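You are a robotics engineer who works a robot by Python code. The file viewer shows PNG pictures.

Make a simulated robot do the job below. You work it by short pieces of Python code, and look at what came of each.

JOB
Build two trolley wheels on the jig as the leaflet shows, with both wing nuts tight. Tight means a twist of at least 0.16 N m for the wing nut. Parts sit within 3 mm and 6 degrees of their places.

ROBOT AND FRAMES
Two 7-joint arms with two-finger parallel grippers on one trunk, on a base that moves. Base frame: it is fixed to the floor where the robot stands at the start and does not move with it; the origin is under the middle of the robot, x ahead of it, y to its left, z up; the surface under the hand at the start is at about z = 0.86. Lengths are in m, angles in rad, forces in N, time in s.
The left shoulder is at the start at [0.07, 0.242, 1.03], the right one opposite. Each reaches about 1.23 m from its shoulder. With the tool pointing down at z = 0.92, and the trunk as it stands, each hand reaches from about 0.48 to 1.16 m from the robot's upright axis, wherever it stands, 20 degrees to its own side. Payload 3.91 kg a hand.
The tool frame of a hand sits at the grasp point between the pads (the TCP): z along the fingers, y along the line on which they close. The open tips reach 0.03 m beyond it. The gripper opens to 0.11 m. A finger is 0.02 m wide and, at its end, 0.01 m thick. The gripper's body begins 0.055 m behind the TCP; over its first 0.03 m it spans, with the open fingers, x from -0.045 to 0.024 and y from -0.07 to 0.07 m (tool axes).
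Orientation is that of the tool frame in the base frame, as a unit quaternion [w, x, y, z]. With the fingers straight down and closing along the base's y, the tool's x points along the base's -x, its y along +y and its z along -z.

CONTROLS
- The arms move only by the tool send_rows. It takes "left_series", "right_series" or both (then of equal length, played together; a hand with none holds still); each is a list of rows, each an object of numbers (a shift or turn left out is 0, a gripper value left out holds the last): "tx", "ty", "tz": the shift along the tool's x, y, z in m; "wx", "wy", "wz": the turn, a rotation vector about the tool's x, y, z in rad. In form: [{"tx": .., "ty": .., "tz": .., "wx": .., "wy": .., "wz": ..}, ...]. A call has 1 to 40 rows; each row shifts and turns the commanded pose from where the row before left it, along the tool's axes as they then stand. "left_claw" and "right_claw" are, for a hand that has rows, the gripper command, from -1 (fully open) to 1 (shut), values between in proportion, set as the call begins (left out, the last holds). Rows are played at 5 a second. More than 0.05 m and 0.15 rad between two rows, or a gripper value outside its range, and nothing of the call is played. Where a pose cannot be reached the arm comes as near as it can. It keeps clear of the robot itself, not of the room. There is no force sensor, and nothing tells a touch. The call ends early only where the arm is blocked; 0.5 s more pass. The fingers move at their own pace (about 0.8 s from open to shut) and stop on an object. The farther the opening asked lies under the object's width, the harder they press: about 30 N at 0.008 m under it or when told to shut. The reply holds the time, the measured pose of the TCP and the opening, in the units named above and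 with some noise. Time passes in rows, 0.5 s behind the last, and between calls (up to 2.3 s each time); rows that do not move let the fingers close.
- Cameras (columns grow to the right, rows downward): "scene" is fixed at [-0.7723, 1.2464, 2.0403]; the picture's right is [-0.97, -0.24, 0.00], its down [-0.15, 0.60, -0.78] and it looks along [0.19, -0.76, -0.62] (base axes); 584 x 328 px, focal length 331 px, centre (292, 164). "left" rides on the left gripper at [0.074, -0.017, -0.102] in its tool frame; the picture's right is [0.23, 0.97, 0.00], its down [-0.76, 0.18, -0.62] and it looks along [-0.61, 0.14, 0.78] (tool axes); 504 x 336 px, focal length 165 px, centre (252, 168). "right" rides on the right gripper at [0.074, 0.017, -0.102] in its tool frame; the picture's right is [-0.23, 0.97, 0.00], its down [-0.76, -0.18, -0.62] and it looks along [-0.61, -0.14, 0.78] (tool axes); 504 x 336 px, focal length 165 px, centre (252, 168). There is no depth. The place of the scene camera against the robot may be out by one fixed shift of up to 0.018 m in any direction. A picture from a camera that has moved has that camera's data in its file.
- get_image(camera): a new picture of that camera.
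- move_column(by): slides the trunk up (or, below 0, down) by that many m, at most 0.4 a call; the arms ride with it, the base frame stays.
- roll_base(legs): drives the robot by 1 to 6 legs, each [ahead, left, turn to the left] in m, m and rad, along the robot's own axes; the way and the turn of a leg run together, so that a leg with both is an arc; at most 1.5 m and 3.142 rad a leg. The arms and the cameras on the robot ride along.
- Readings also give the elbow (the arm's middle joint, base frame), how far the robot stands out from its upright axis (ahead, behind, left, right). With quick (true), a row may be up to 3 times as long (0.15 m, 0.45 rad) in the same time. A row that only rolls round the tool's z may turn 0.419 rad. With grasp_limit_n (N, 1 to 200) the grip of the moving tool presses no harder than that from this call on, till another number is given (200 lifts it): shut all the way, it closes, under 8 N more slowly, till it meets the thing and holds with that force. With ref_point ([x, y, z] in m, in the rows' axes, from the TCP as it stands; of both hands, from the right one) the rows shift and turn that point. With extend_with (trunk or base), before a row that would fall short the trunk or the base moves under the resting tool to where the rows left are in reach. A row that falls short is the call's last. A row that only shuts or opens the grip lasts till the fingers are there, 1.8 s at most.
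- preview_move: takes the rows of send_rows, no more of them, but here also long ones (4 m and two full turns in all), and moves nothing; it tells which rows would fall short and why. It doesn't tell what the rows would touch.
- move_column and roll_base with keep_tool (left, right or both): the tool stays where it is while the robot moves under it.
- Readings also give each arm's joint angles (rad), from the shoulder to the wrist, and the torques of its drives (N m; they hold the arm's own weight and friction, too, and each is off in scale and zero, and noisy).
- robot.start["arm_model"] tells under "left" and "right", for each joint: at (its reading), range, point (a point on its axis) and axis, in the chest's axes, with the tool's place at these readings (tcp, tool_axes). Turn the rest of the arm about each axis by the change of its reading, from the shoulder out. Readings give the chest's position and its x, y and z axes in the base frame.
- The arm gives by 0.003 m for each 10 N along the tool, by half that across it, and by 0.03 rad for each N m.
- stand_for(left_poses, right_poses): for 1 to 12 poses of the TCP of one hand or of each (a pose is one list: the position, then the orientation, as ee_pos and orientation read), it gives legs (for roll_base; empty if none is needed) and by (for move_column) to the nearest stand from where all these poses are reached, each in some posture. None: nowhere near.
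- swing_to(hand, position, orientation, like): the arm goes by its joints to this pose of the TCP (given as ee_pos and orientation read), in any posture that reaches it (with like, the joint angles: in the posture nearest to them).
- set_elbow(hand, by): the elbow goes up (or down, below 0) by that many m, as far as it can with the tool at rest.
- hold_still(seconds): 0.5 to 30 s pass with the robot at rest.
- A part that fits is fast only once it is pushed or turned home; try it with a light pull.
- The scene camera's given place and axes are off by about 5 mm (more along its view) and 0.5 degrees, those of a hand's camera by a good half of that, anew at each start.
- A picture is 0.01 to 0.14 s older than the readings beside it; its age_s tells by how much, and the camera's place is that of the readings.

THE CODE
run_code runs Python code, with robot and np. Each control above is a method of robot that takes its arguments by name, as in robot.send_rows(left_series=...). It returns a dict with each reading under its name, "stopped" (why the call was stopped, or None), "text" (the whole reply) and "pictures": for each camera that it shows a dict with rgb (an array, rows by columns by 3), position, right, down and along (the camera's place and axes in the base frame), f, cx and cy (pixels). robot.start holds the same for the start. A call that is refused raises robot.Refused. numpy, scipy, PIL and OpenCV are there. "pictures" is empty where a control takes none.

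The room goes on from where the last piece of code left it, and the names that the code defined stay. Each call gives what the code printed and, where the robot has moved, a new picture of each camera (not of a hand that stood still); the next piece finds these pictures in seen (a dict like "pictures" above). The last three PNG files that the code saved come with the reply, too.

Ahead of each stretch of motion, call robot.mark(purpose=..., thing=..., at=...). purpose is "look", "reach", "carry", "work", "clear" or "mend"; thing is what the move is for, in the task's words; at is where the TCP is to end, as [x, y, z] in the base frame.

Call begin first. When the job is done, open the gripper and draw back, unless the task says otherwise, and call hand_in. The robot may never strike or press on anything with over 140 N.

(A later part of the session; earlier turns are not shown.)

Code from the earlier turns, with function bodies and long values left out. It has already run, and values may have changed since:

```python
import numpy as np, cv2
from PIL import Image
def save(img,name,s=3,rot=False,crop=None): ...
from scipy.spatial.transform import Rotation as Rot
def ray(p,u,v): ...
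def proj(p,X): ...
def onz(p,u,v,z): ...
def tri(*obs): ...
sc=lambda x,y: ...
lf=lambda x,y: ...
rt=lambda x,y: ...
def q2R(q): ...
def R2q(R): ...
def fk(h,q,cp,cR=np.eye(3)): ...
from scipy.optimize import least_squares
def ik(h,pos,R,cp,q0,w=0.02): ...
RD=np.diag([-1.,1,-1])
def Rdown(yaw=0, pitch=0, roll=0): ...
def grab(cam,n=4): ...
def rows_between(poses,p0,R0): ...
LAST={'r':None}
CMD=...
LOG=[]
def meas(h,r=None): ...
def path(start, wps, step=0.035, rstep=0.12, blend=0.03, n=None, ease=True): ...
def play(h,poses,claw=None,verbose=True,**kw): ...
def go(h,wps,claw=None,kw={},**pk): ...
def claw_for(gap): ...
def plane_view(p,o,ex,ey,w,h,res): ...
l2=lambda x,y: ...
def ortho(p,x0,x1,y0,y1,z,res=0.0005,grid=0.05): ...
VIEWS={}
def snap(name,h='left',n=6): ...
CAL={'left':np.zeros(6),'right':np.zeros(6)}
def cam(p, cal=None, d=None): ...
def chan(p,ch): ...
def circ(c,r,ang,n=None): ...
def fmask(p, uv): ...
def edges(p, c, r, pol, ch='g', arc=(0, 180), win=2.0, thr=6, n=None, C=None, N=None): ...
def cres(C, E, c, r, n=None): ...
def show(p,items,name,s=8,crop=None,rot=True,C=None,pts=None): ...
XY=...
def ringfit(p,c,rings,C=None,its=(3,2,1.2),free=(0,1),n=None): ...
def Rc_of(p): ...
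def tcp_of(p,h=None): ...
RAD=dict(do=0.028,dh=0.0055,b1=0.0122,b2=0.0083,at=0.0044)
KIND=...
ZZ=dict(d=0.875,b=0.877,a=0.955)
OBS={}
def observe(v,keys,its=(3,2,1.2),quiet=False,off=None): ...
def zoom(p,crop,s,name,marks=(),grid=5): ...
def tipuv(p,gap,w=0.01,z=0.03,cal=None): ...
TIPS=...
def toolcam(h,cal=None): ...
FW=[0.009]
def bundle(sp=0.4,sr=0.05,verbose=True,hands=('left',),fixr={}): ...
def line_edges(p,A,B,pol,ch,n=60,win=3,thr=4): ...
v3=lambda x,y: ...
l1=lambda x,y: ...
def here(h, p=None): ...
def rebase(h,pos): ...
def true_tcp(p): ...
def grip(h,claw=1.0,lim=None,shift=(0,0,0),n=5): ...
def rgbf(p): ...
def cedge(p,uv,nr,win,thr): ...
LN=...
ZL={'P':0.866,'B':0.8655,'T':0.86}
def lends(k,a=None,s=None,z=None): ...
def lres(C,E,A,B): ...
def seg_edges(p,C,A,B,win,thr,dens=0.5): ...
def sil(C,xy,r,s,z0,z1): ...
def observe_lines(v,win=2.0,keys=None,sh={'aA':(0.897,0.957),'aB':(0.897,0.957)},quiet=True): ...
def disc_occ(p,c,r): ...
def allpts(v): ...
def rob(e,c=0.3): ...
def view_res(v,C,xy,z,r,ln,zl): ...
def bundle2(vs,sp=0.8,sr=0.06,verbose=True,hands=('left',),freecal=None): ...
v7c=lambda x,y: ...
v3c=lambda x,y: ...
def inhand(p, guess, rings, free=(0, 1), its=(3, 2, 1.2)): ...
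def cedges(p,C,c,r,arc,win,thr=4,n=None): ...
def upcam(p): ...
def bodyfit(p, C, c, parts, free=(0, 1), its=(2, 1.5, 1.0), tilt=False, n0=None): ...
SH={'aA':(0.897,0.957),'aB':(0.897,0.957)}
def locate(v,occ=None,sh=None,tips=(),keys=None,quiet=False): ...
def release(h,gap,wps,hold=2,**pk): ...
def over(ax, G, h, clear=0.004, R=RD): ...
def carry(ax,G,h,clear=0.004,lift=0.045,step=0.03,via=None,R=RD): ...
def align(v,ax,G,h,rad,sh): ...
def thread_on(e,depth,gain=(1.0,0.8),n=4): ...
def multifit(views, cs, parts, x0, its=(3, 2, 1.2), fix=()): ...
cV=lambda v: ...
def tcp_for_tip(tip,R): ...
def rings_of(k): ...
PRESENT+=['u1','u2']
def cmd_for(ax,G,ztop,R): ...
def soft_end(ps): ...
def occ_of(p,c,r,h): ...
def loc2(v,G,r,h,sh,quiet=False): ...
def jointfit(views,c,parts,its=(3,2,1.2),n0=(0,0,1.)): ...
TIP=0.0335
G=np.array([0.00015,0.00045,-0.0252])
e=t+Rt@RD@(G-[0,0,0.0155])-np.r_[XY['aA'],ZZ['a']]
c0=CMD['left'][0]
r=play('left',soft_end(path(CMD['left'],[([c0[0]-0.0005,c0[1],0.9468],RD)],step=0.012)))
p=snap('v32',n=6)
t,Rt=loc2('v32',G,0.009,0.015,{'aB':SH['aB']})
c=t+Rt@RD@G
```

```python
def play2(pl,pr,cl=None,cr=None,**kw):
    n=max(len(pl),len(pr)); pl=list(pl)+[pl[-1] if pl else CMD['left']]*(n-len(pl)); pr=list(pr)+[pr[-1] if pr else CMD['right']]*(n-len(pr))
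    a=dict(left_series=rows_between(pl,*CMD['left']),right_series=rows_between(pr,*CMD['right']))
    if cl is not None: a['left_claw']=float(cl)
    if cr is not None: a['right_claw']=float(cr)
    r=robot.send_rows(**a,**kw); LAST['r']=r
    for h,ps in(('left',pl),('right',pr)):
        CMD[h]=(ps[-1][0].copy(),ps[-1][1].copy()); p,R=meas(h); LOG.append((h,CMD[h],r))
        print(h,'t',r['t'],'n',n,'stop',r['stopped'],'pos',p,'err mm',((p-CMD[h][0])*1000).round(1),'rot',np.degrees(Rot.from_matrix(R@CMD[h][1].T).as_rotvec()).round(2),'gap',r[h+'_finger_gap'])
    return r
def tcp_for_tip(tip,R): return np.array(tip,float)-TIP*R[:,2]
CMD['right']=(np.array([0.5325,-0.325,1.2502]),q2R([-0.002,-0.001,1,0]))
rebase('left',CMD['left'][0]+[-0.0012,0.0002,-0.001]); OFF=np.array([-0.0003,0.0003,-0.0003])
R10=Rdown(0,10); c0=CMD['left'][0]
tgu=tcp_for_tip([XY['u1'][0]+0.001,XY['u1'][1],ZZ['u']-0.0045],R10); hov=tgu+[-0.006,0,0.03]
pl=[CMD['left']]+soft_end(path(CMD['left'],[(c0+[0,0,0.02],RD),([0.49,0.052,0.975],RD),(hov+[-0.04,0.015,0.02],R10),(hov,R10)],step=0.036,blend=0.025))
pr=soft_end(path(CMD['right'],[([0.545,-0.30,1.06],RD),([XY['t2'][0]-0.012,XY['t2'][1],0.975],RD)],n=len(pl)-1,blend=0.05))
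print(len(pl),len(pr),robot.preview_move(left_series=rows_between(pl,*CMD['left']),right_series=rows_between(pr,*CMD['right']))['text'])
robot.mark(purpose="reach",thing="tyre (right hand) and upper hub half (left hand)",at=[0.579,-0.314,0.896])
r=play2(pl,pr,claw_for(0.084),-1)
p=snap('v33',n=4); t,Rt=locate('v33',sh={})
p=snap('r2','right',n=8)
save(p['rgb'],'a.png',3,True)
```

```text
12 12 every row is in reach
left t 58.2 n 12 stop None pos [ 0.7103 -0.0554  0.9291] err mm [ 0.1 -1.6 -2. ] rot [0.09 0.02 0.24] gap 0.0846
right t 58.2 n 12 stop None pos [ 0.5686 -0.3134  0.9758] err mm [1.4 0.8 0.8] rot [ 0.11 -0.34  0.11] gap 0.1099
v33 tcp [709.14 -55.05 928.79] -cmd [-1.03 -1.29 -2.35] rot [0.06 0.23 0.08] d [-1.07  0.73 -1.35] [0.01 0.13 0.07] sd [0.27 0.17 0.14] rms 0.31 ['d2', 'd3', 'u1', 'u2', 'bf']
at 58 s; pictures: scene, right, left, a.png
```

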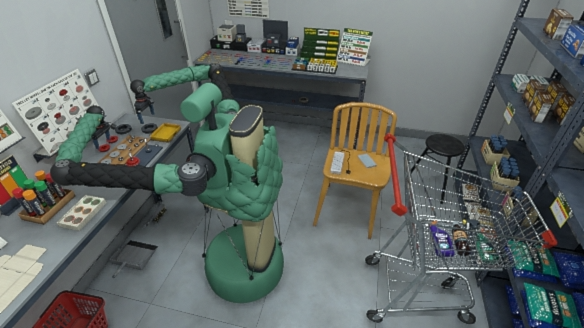

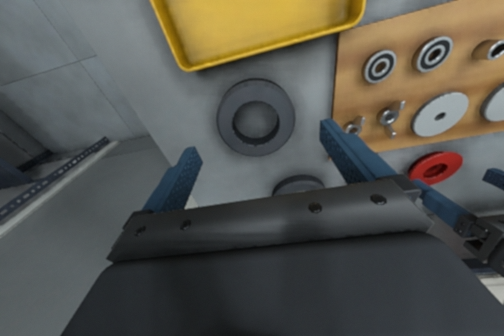

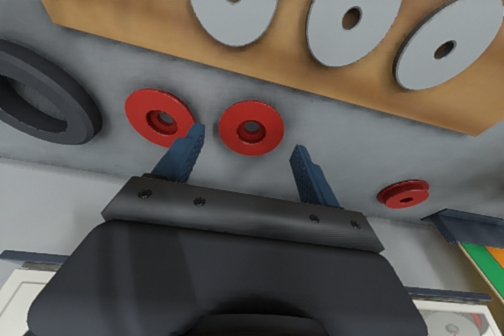

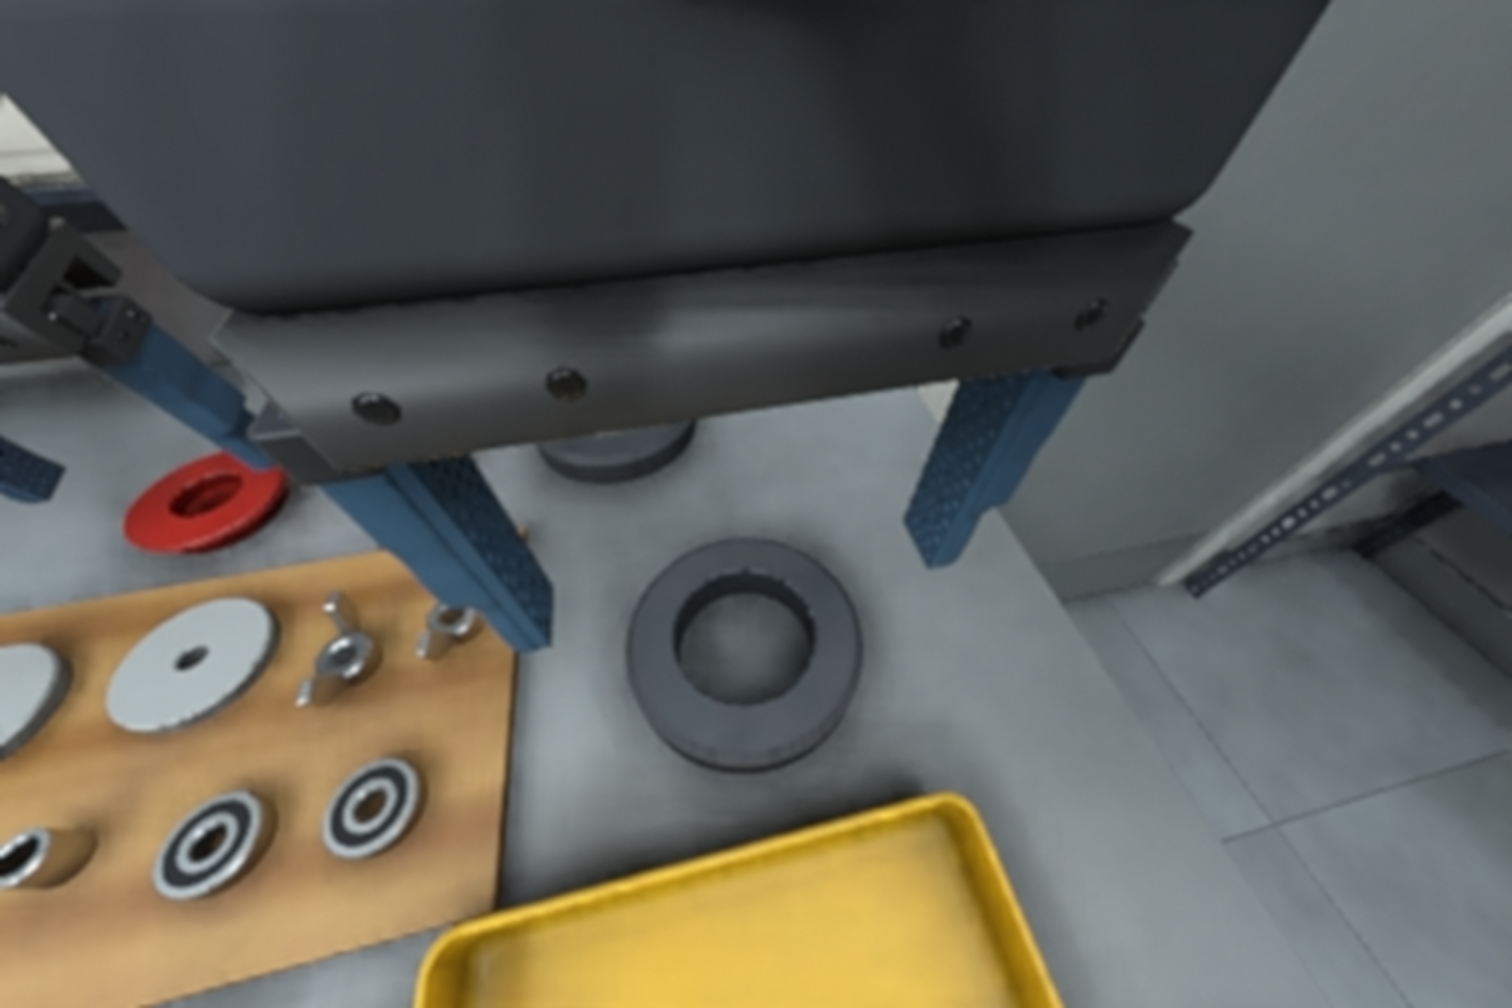

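```python
p=VIEWS['r2']; print(tipuv(p,0.11,0.0093))
a=np.hstack([zoom(p,(180,138,210,183),20,None,tipuv(p,0.11,0.0093)),zoom(p,(308,110,338,155),20,None,tipuv(p,0.11,0.0093))])
Image.fromarray(a).save('a.png')
for v in('R0','R1','r2'):
    VIEWS[v].pop('d',None)
    observe(v,['d3','d4','b3','b4','u2']+(['d2','u1','b2'] if v!='r2' else []),its=(4,3,1.6,1.2),off={'R0':(0.003,0.008),'R1':(0.002,0.007)}.get(v,(0.001,0.004)))
```

```text
[[191.9924 145.9636]
 [200.3782 161.7166]
 [314.0517 119.9588]
 [314.0115 139.3412]]
R0 d3 [0.6212 0.0007 0.8729] [33, 16] 0.222
R0 d4 [ 0.6262 -0.0776  0.8729] [43, 16] 0.186
R0 u2 [ 0.7387 -0.1377  0.8726] [40, 35] 0.146
R0 d2 [0.6212 0.0761 0.8729] [25, 16] 0.223
R0 u1 [ 0.7263 -0.0429  0.8726] [42, 36] 0.16
R1 d3 [ 0.6198 -0.0008  0.8729] [36, 16] 0.205
R1 d4 [ 0.6245 -0.0792  0.8729] [36, 16] 0.224
R1 b3 [ 0.5496 -0.1166  0.8746] [30, 21] 0.119
R1 b4 [ 0.5489 -0.1672  0.8746] [30, 20] 0.121
R1 d2 [0.6197 0.0746 0.8729] [38, 16] 0.226
R1 u1 [ 0.7249 -0.0449  0.8726] [26, 31] 0.135
R1 b2 [0.5553 0.0287 0.8746] [32, 22] 0.146
r2 d4 [ 0.6283 -0.0757  0.8729] [71, 23] 0.446
r2 b3 [ 0.5486 -0.1225  0.8746] [14, 18] 0.546
r2 b4 [ 0.5507 -0.1663  0.8746] [70, 48] 0.298
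at 58 s; pictures: a.png
```

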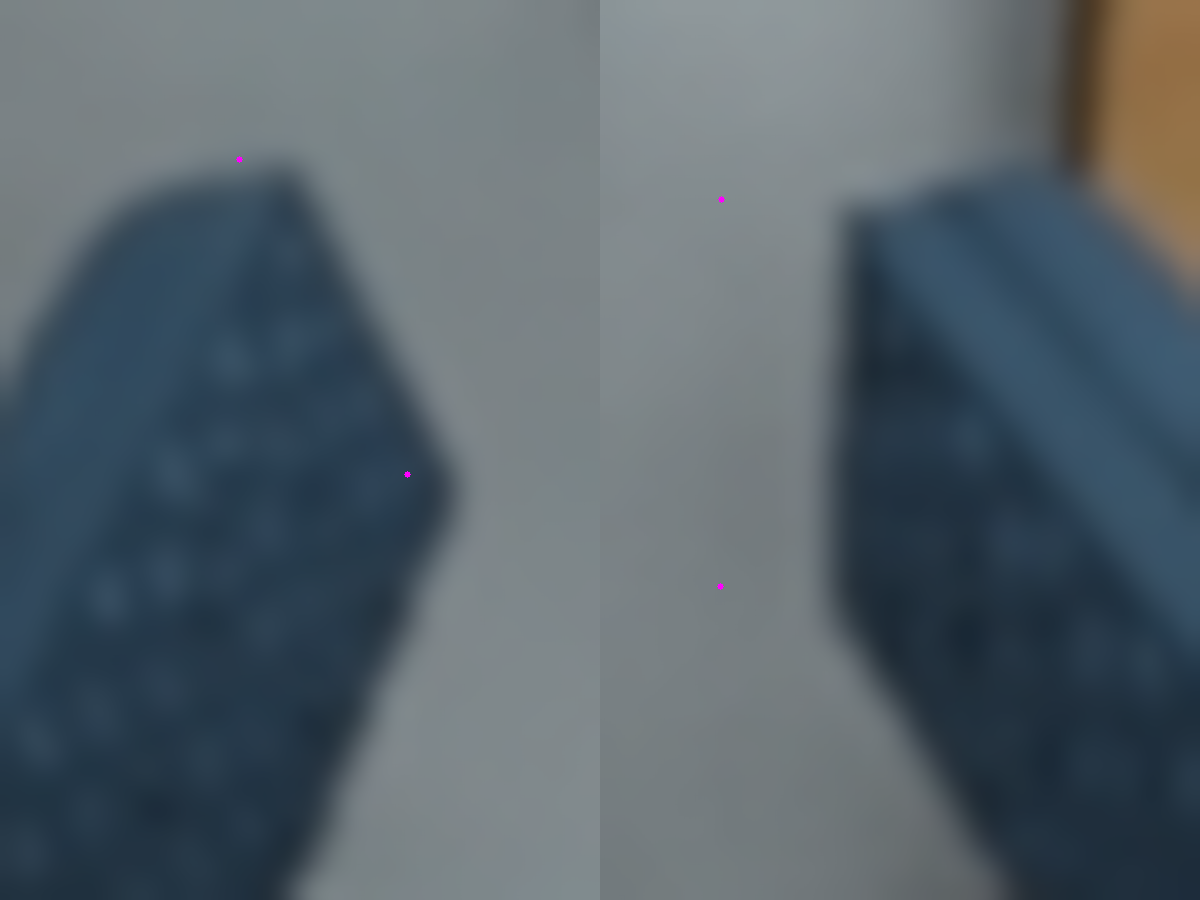

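```python
TIPS['right']=[(0.1099,-1,1,180+295/20,138+155/20),(0.1099,-1,-1,180+464/20,138+485/20),(0.1099,1,1,308+240/20,110+203/20),(0.1099,1,-1,308+228/20,110+615/20)]
KIND['t']=[('ti',-1,'g',(0,180))]
def calib(h,vs):
    ln={k:LN[k][1:3] for k in LN}
    def f(x):
        x=x/1000; cal=x[:6]; C=toolcam(h,cal)
        out=[view_res(v,cam(VIEWS[v],cal,x[6+6*i:12+6*i]),XY,ZZ,RAD,ln,ZL) for i,v in enumerate(vs)]
        out+=[(proj(C,[sx*FW[0],s*g/2,0.03])-[u,v_])/0.4 for g,s,sx,u,v_ in TIPS[h]]
        out+=[np.r_[cal[:3]/0.004,cal[3:]/0.008]]+[np.r_[x[6+6*i:9+6*i]/0.001,x[9+6*i:12+6*i]/np.radians(0.07)] for i in range(len(vs))]
        return np.concatenate(out)
    s=least_squares(f,np.r_[CAL[h],np.concatenate([VIEWS[v].get('d',np.zeros(6)) for v in vs])]*1000,loss='soft_l1'); x=s.x/1000
    CAL[h]=x[:6]
    for i,v in enumerate(vs): VIEWS[v]['d']=x[6+6*i:12+6*i]; print(v,(x[6+6*i:9+6*i]*1000).round(2),np.degrees(x[9+6*i:12+6*i]).round(2))
    print('cal',x[:3]*1000,np.degrees(x[3:6]),toolcam(h)['position'],'rms',np.sqrt(np.mean(s.fun**2)),[(proj(toolcam(h),[sx*FW[0],s_*g/2,0.03])-[u,v_]).round(1) for g,s_,sx,u,v_ in TIPS[h]])
OBS.pop(('r2','b3'))
calib('right',['R0','R1','r2'])
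for it in range(2):
    for v in('R0','R1','r2'):
        observe(v,['d3','d4','b3','b4','u2']+(['d2','u1','b2'] if v!='r2' else []),its=(2,1.2),quiet=it==0); observe_lines(v,1.5,sh={})
    calib('right',['R0','R1','r2'])
p=VIEWS['r2']; t,Rt=true_tcp(p); print(t,t-CMD['right'][0],np.degrees(Rot.from_matrix(Rt@RD.T).as_rotvec()))
x,cs,ob=multifit({'r2':['t2']},{'t2':XY['t2']},[('ro','zo',(0,80)),('ri','zt',(0,180))],dict(ro=0.049,ri=0.029,zt=0.8805,zo=0.877),its=(4,3,2,1.2),fix=('zt','zo'))
show(p,[((*cs['t2'],0.877),x['ro']),((*cs['t2'],0.8805),x['ri']),((*cs['t2'],0.8615),x['ro'])],'a.png',10,(200,60,320,175))
x,cs,ob=multifit({'r2':['t2'],'v3':['t2'],'v7':['t2'],'v8':['t2']},{'t2':XY['t2']},[('ri','zt',(0,180))],dict(ri=0.029,zt=0.8805),its=(3,2,1.2))
```

```text
R0 [-1.66  0.01 -0.7 ] [-0.    0.03  0.  ]
R1 [ 0.63  0.74 -0.01] [ 0.03 -0.04 -0.02]
r2 [-1.21 -0.49 -0.43] [-0.02  0.03  0.01]
cal [-2.4289 -0.7413  3.1755] [ 0.0897 -0.3619 -0.4251] [ 0.0732  0.0143 -0.0991] rms 0.3469058025711477 [array([0. , 0.4]), array([-0.1, -0. ]), array([-0. ,  0.2]), array([ 0.1, -0.5])]
R0 [-2.16 -0.4  -1.02] [-0.02  0.03  0.  ]
R1 [ 0.52  0.23 -0.86] [ 0.05 -0.02 -0.02]
r2 [-1.28 -0.3  -0.9 ] [-0.03  0.03  0.  ]
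cal [-2.6997 -0.9142  3.3603] [ 0.0489 -0.2808 -0.3459] [ 0.0733  0.0141 -0.0988] rms 0.3683873314464984 [array([-0. ,  0.5]), array([-0.2,  0.1]), array([0.1, 0.2]), array([ 0.2, -0.5])]
R0 d3 [ 0.6171 -0.0108  0.8729] [33, 16] 0.206
R0 d4 [ 0.6223 -0.0878  0.8729] [44, 16] 0.175
R0 u2 [ 0.7334 -0.1467  0.8726] [41, 35] 0.116
R0 d2 [0.6168 0.0632 0.8729] [24, 16] 0.209
R0 u1 [ 0.7209 -0.0536  0.8726] [43, 37] 0.132
R1 d3 [ 0.6173 -0.0107  0.8729] [37, 16] 0.17
R1 d4 [ 0.6222 -0.0878  0.8729] [37, 16] 0.207
R1 b3 [ 0.5486 -0.1243  0.8746] [31, 21] 0.12
R1 b4 [ 0.548  -0.1743  0.8746] [30, 20] 0.121
R1 d2 [0.617  0.0633 0.8729] [39, 16] 0.201
R1 u1 [ 0.7211 -0.054   0.8726] [26, 31] 0.185
R1 b2 [0.5539 0.0187 0.8746] [32, 22] 0.17
r2 d4 [ 0.6222 -0.0878  0.8729] [77, 26] 0.215
r2 b3 [ 0.5484 -0.1243  0.8746] [75, 51] 0.193
r2 b4 [ 0.5479 -0.1743  0.8746] [72, 49] 0.191
R0 [-2.16 -0.4  -1.02] [-0.02  0.03  0.  ]
R1 [ 0.51  0.24 -0.87] [ 0.05 -0.02 -0.02]
r2 [-1.28 -0.3  -0.9 ] [-0.03  0.03  0.  ]
cal [-2.6995 -0.9155  3.3605] [ 0.0486 -0.2809 -0.3452] [ 0.0733  0.0141 -0.0988] rms 0.3688674971321654 [array([-0. ,  0.5]), array([-0.2,  0.1]), array([0.1, 0.2]), array([ 0.2, -0.5])]
[ 0.5662 -0.3124  0.9766] [-0.0009  0.0017  0.0016] [ 0.101 -0.166  0.073]
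{'ro': 0.0506, 'ri': 0.0295, 'zt': 0.8805, 'zo': 0.877} {'t2': array([ 0.5784, -0.3142])} med 0.18120036006153514
{'ri': 0.0295, 'zt': 0.8806} {'t2': array([ 0.5784, -0.3141])} med 0.1567184486697576
at 58 s; pictures: a.png
```

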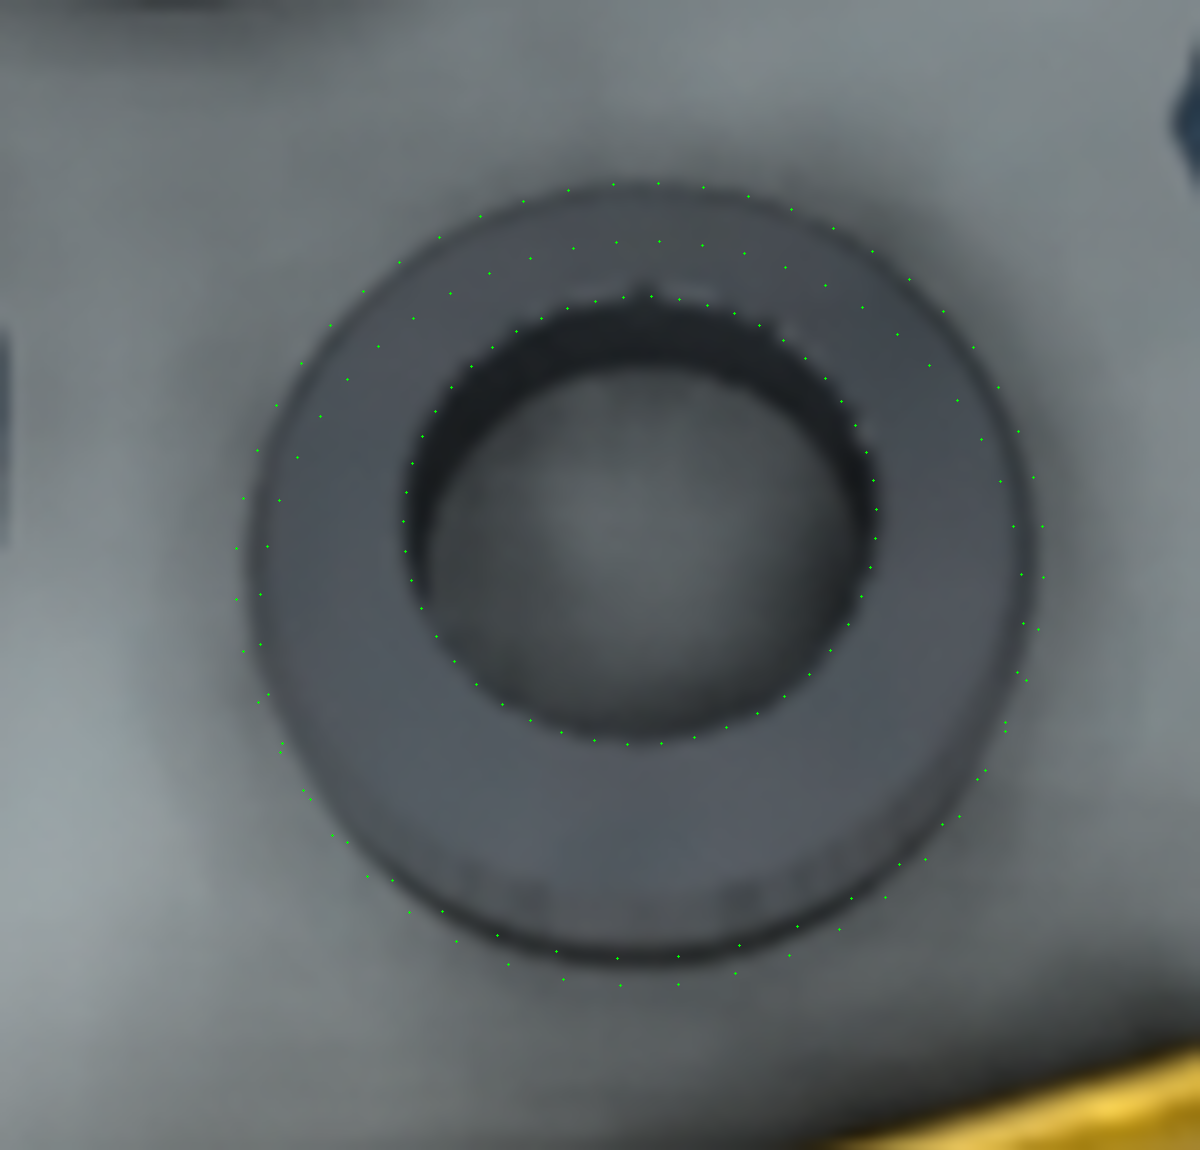

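```python
XY['t2']=(0.5784,-0.3141)
tr=np.r_[XY['t2'],0.897]+[0.0005,-0.001,0.0]
pr=soft_end(path(CMD['right'],[(tr+[0,0,0.045],RD),(tr,RD)],step=0.022,blend=0.02))
pl=soft_end(path(CMD['left'],[(tgu+[0.0008,0.0008,0.0022],R10)],n=4))
r=play2(pl,pr,claw_for(0.081),-1)
p=snap('v34',n=4); t,Rt=locate('v34',sh={}); print('left tip',(t+TIP*Rt[:,2])*1000,'u1',XY['u1'],ringfit(p,[*XY['u1'],ZZ['u']],rings_of('u'))[0])
p=snap('r3','right',n=6); t,Rt=locate('r3',sh={},keys=['d3','d4','b3','b4','u2'])
TYP=[(0.0295,0,(0,180))]
c,n,Es,e=bodyfit(p,cam(p),[*XY['t2'],0.8805],TYP); print('tyre',c*1000,e,'G',RD@Rt.T@(c-t)*1000)
```

```text
left t 59.7 n 6 stop None pos [ 0.717  -0.0538  0.9025] err mm [ 0.  -0.8 -0.8] rot [0.21 0.13 0.25] gap 0.0813
right t 59.7 n 6 stop None pos [ 0.5801 -0.3131  0.8986] err mm [1.2 2.  1.6] rot [ 0.11 -0.34  0.11] gap 0.1099
v34 tcp [715.78 -53.   902.5 ] -cmd [-1.19 -0.05 -0.83] rot [0.18 0.38 0.1 ] d [-1.4  -0.03 -1.24] [-0.02  0.06  0.12] sd [0.18 0.15 0.11] rms 0.33 ['d2', 'd3', 'u1', 'u2', 'bf']
left tip [721.3741 -52.8931 869.4725] u1 (np.float64(0.7209842106572567), np.float64(-0.05375645771544837)) [ 0.7208 -0.0536  0.8726]
r3 tcp [ 578.98 -311.91  899.34] -cmd [0.08 3.19 2.34] rot [ 0.03 -0.19  0.16] d [ 0.19 -0.18  0.9 ] [ 0.01 -0.04 -0.02] sd [0.18 0.29 0.35] rms 0.21 ['b4', 'u2', 'bf']
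tyre [ 578.5645 -313.956   880.5   ] 0.19460685746431333 G [ -0.4827  -2.0533 -18.833 ]
at 60 s; pictures: scene, right, left
```

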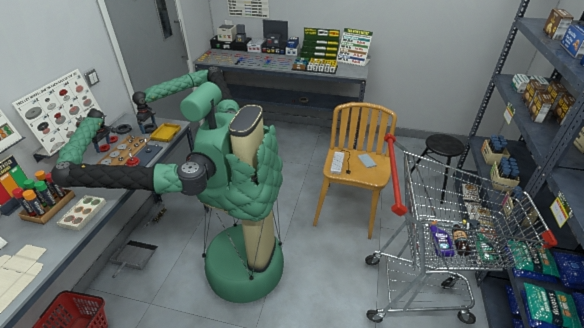

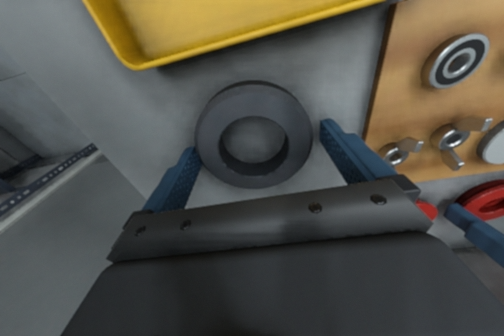

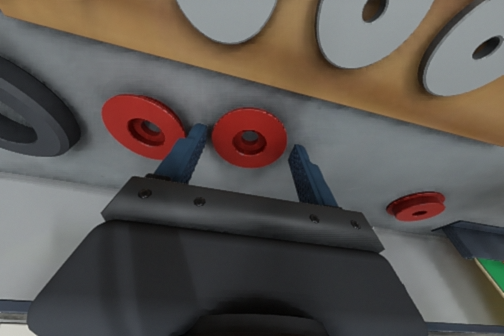

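```python
pl=[(CMD['left'][0]+[0,-0.0003,-0.0016],R10)]*4; pr=[(CMD['right'][0]+[0,-0.0015,0],RD)]*4
r=play2(pl,pr,1,1,grasp_limit_n=25)
PRESENT.remove('u1')
p=snap('v35',n=6); t,Rt=locate('v35',sh={}); print('left tip',(t+TIP*Rt[:,2])*1000)
UP=[(0.0346,0,(0,75)),(0.0151,0,(0,180)),(0.0348,-0.003,(115,180))]
for v in('v34','v35'):
    t,Rt=true_tcp(VIEWS[v]); 
    for fr in((0,1),(0,1,2)):
        c,n,Es,e=bodyfit(VIEWS[v],cam(VIEWS[v]),[*XY['u1'],ZZ['u']],UP,fr); print(v,c*1000,e,RD@Rt.T@(c-t)*1000)
        if fr==(0,1): GU=RD@Rt.T@(c-t)
show(p,[(c,0.0346),(c,0.0151),(c-[0,0,0.003],0.0348)],'a.png',9,(190,90,320,190))
p=snap('r4','right',n=6); t,Rt=locate('r4',sh={},keys=['d3','d4','b3','b4','u2'])
c,n,Es,e=bodyfit(p,cam(p),[*XY['t2'],0.8805],TYP); GT=RD@Rt.T@(c-t); print('tyre',c*1000,e,'G',GT*1000)
```

```text
left t 60.8 n 4 stop None pos [ 0.7178 -0.0544  0.9013] err mm [ 0.8 -1.1 -0.4] rot [-0.02  0.02  0.23] gap 0.0686
right t 60.8 n 4 stop None pos [ 0.5792 -0.3145  0.8982] err mm [0.3 2.1 1.2] rot [ 0.11 -0.23  0.23] gap 0.0994
v35 tcp [716.19 -53.93 900.61] -cmd [-0.78 -0.67 -1.13] rot [0.12 0.41 0.03] d [-1.45  0.73 -0.87] [ 0.19  0.05 -0.02] sd [0.19 0.19 0.12] rms 0.32 ['d2', 'd3', 'u2', 'bf']
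left tip [721.7682 -53.8532 867.5776]
v34 [720.9103 -53.5325 872.6453] 0.20383896300092846 [  0.072   -0.6288 -30.2922]
v34 [721.5749 -53.4407 871.9096] 0.12921447610691142 [  0.6045  -0.5404 -31.1289]
v35 [720.7963 -53.5108 872.6453] 0.19161303403119764 [ -0.1142   0.3537 -28.342 ]
v35 [721.5214 -53.4535 871.8492] 0.11187876829498929 [  0.4682   0.4089 -29.2478]
r4 tcp [ 578.31 -313.67  899.13] -cmd [-0.59  2.93  2.13] rot [ 0.1  -0.05  0.22] d [-1.63  1.86 -1.1 ] [ 0.01 -0.06  0.1 ] sd [0.23 0.38 0.43] rms 0.3 ['b4', 'u2', 'bf']
tyre [ 578.5162 -313.7335  880.5   ] 0.19922700429921017 G [  0.1947  -0.0937 -18.629 ]
at 61 s; pictures: scene, right, left, a.png
```

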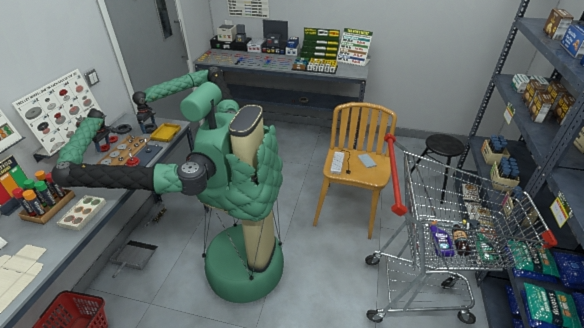

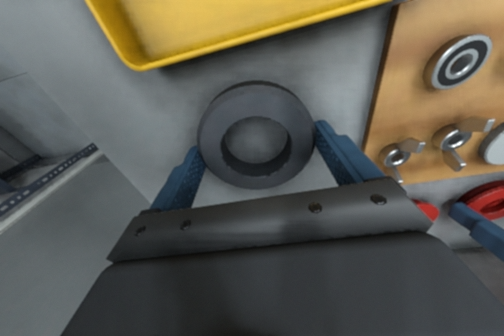

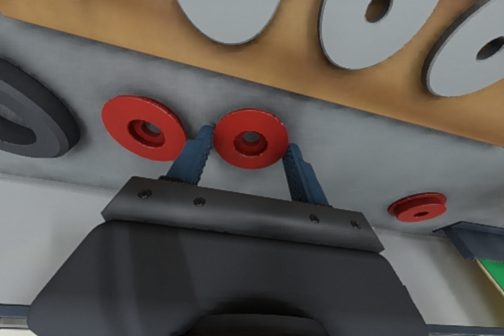

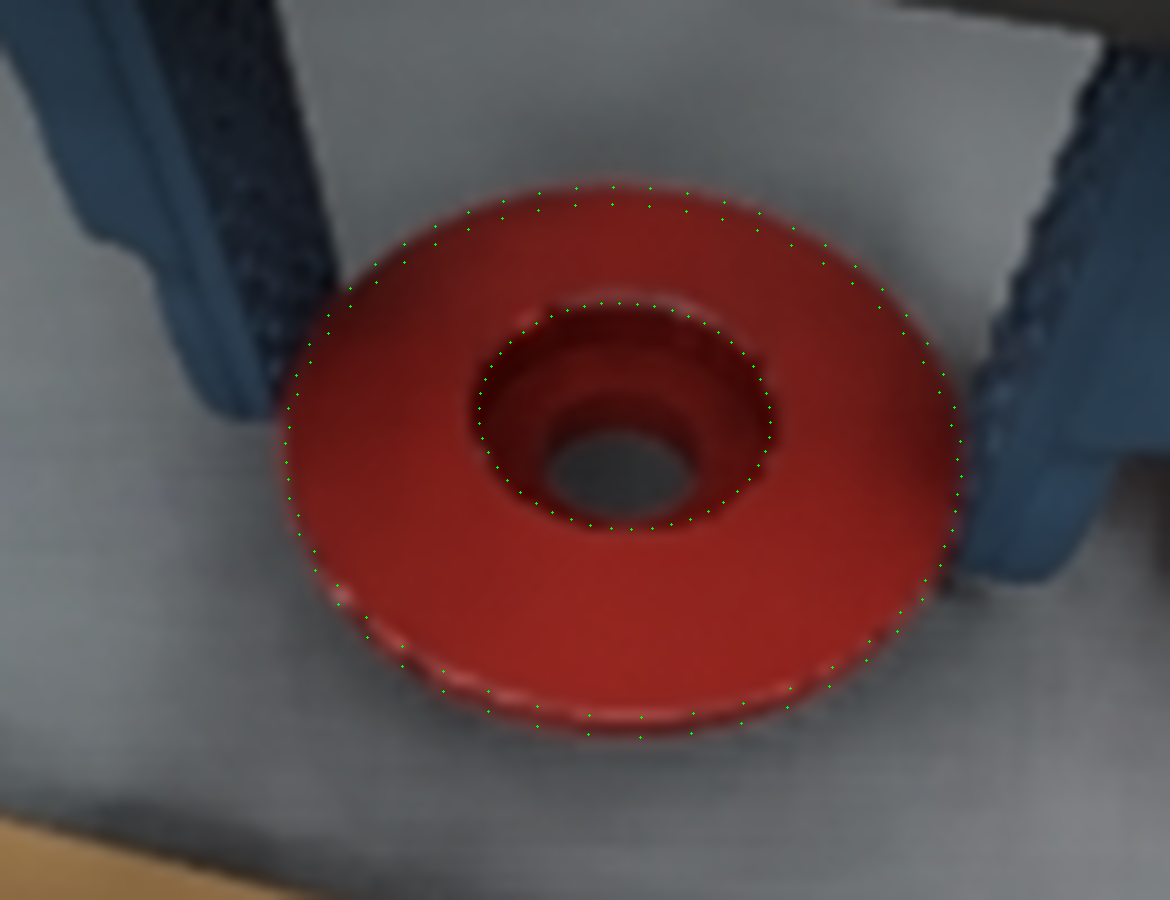

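```python
rebase('right',CMD['right'][0]+[-0.0004,0.0025,0.0018])
c0=CMD['right'][0]; lo=np.r_[XY['aA'],0.913+0.004+0.023]-GT
ps=path(CMD['right'],[(c0+[0,0,0.06],RD),([0.475,-0.19,1.03],RD),([lo[0],lo[1]-0.012,1.03],RD),(lo+[0,0,0.035],RD)],step=0.036,blend=0.03)
ps+=soft_end(path(ps[-1],[(lo,RD)],n=2))
print(len(ps),robot.preview_move(right_series=rows_between(ps,*CMD['right']))['text']); print(np.array([p[0] for p in ps])[-9:])
```

```text
19 every row is in reach
[[ 0.4566 -0.0676  1.03  ]
 [ 0.4515 -0.0338  1.03  ]
 [ 0.4464 -0.      1.03  ]
 [ 0.4414  0.0344  1.0273]
 [ 0.4397  0.0521  1.0082]
 [ 0.4397  0.0569  0.9936]
 [ 0.4397  0.0569  0.9761]
 [ 0.4397  0.0569  0.963 ]
 [ 0.4397  0.0569  0.9586]]
at 61 s; pictures: scene
```

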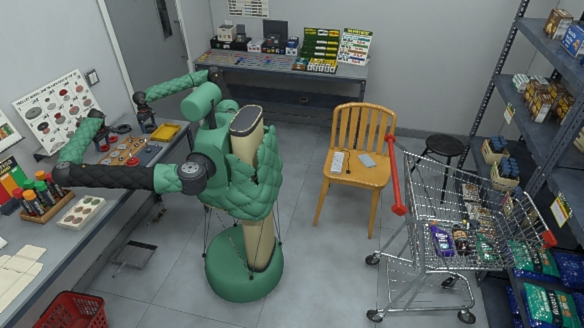

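```python
robot.mark(purpose="carry",thing="tyre onto the left hub",at=[0.440,0.057,0.943])
r=play('right',ps)
p=snap('r5','right',n=8); t,Rt=loc2('r5',GT,0.05,0.023,{'aB':SH['aB']})
c,n,Es,e=bodyfit(p,cam(p),t+Rt@RD@GT,TYP); print('tyre',c*1000,e,'G',RD@Rt.T@(c-t)*1000,'off',(c[:2]-XY['aA'])*1000)
show(p,[(c,0.0295),((*XY['aA'],0.913),0.028),((*XY['aA'],0.921),0.008),((*XY['aA'],ZZ['a']),0.0047)],'a.png',9,(180,60,330,200))
```

```text
right t 64.9 n 19 stop None pos [0.4403 0.0579 0.9603] err mm [0.6 1.  1.7] rot [ 0.23 -0.23  0.11] gap 0.0993
r5 tcp [438.86  58.22 960.37] -cmd [-0.83  1.34  1.74] rot [ 0.13 -0.01  0.12] d [ 0.2   0.24 -0.51] [ 0.02  0.09 -0.02] sd [0.3  0.3  0.28] rms 0.3 ['b4', 'pl', 'pr', 'br', 'aB', 'aB']
tyre [439.2767  57.9471 941.7382] 0.30317122004887287 G [  0.4171  -0.3199 -18.6285] off [-0.6001  1.1592]
at 65 s; pictures: scene, right, a.png
```

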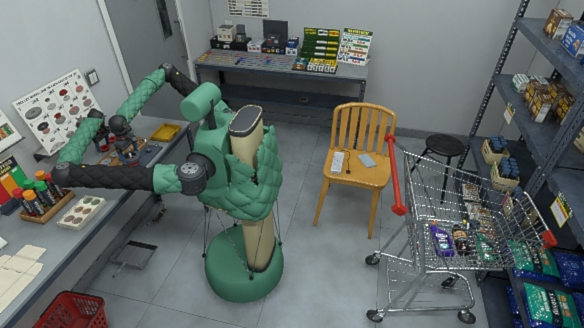

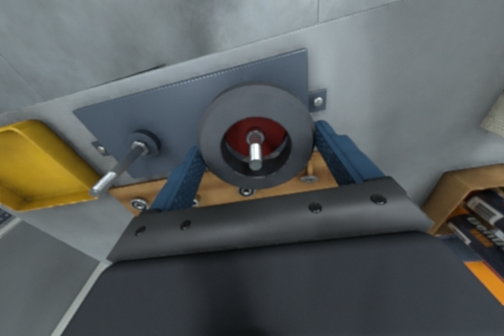

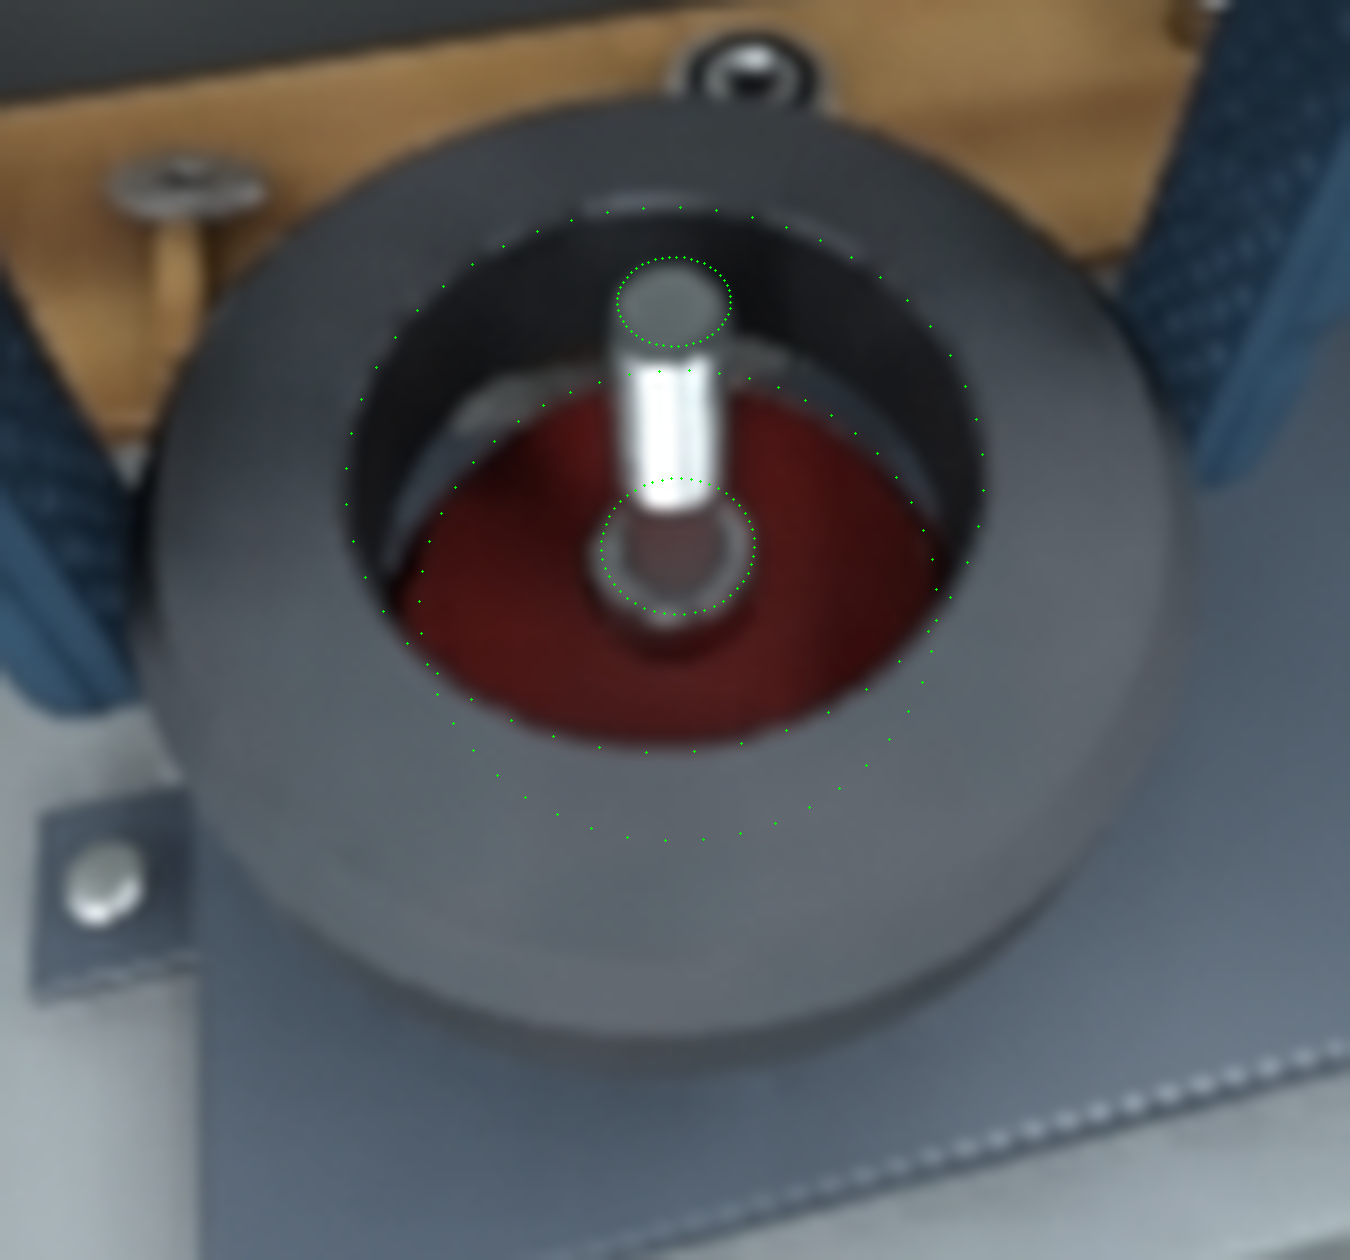

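```python
c0=CMD['right'][0]
r=play('right',[(c0+[0.0002,-0.0005,dz],RD) for dz in(-0.002,-0.006,-0.011,-0.0155,-0.0178)])
p=snap('r6','right',n=6); t,Rt=loc2('r6',GT,0.05,0.023,{'aB':SH['aB'],'aA':(0.93,0.96)})
c,n,Es,e=bodyfit(p,cam(p),t+Rt@RD@GT,TYP); print('tyre',c*1000,e,'G',RD@Rt.T@(c-t)*1000,'off',(c[:2]-XY['aA'])*1000); print(r['right_joint torques'],LOG[-2][2]['right_joint torques'])
show(p,[(c,0.0295)],'a.png',7,(180,60,330,200))
```

```text
right t 66.3 n 5 stop None pos [0.44   0.0561 0.9404] err mm [ 0.1 -0.3 -0.4] rot [ 0.11 -0.11  0.11] gap 0.0994
r6 tcp [439.08  57.6  941.94] -cmd [-0.8   1.22  1.11] rot [0.05 0.03 0.01] d [0.13 1.4  0.29] [ 0.02  0.03 -0.1 ] sd [0.32 0.29 0.26] rms 0.35 ['b4', 'pl', 'pr', 'br', 'aB', 'aB']
tyre [439.4852  57.3913 923.3116] 0.20299098480545877 G [  0.4094  -0.222  -18.6288] off [-0.3916  0.6034]
[28.82, -3.34, 9.46, -9.37, -0.31, -1.0, -0.12] [28.47, -1.87, 10.97, -10.53, -0.07, -0.82, -0.08]
at 66 s; pictures: scene, right, a.png
```

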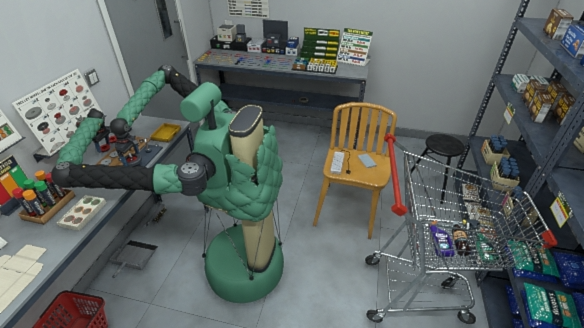

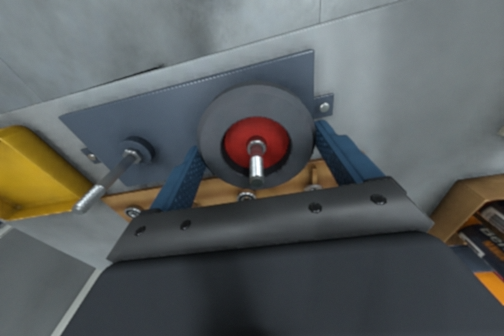

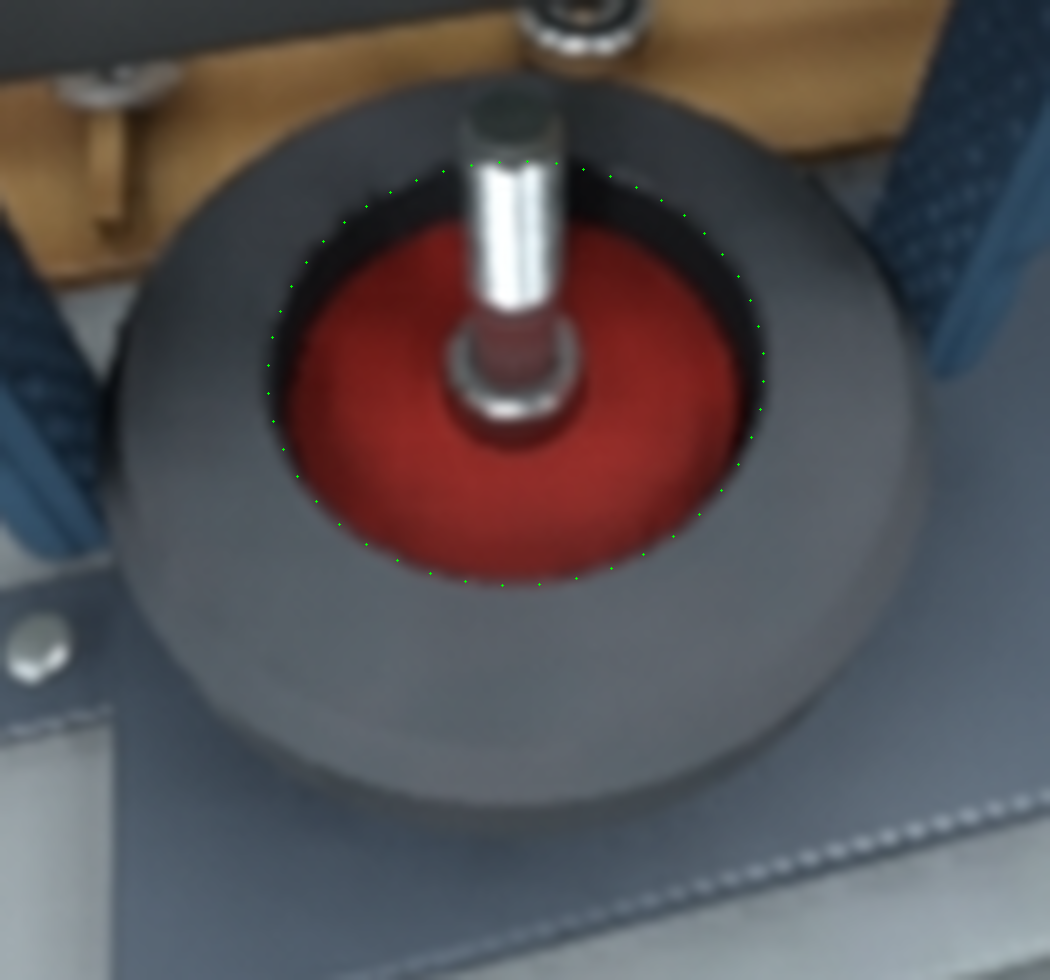

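```python
print([l for l in LAST['r']['text'].split('\n') if 'allow' in l])
GU=np.array([0.0001,0.0004,-0.0286])
c0=CMD['right'][0]
pr=[CMD['right']]*2+path(CMD['right'],[(c0+[0,0,0.078],RD),([0.47,-0.15,1.03],RD),([0.55,-0.265,1.02],RD)],step=0.04,blend=0.02)
c0=CMD['left'][0]; top=cmd_for('aA',GU,ZZ['a']+0.0152+0.005,R10)
pl=[CMD['left']]*7+soft_end(path(CMD['left'],[(c0+[-0.012,0.002,0.045],R10),(top+[0.05,-0.015,0.016],R10),(top,R10)],step=0.033,blend=0.025))
n=max(len(pl),len(pr)); d=[np.linalg.norm((pl[min(i,len(pl)-1)][0]-pr[min(i,len(pr)-1)][0])[:2]) for i in range(n)]; print(len(pl),len(pr),np.round(d,2))
print(robot.preview_move(left_series=rows_between(pl,*CMD['left']),right_series=rows_between(pr+[pr[-1]]*(n-len(pr)),*CMD['right']))['text'])
robot.mark(purpose="carry",thing="upper hub half onto the left axle (right hand clears the tyre)",at=[0.435,0.056,0.957])
r=play2(pl,pr,None,-1)
p=snap('v36',n=6); t,Rt=loc2('v36',GU,0.035,0.015,{'aB':SH['aB']})
c,n,Es,e=bodyfit(p,cam(p),t+Rt@RD@GU,UP,free=(0,1)); print('hub',c*1000,e,'G',RD@Rt.T@(c-t)*1000,'off axle',(c[:2]-XY['aA'])*1000); print(bodyfit(p,cam(p),t+Rt@RD@GU,UP,tilt=True)[:2])
show(p,[(c,0.0346),(c,0.0151),((*XY['aA'],0.924),0.0295)],'a.png',8,(170,40,340,195))
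```

```text
["right joints allow a turn about the tool's z of: [5.236, -1.396]"]
20 14 [0.3  0.3  0.3  0.3  0.29 0.27 0.26 0.25 0.24 0.23 0.22 0.23 0.25 0.27 0.29 0.3  0.32 0.33 0.34 0.34]
every row is in reach
left t 71.1 n 20 stop None pos [0.4355 0.055  1.0098] err mm [ 0.4 -1.1 -1.2] rot [0.09 0.02 0.24] gap 0.0686
right t 71.1 n 20 stop None pos [ 0.5514 -0.2656  1.0178] err mm [ 1.4 -0.6 -2.2] rot [ 0.23 -0.11  0.11] gap 0.11
v36 tcp [ 435.03   55.7  1011.21] -cmd [-0.09 -0.39  0.2 ] rot [0.09 0.35 0.02] d [-0.13  0.14 -0.37] [-0.05 -0.01 -0.04] sd [0.25 0.32 0.24] rms 0.34 ['d3', 'd4', 'b3', 'b4', 'pf', 'pl', 'pr', 'bf', 'br', 'aB', 'aB']
hub [439.7983  56.1684 983.0302] 0.14874225457899548 G [ -0.0214   0.4224 -28.5794] off axle [-0.0785 -0.6195]
(array([0.4398, 0.0563, 0.983 ]), array([-0.0007,  0.0051,  1.    ]))
at 71 s; pictures: scene, right, left, a.png
```

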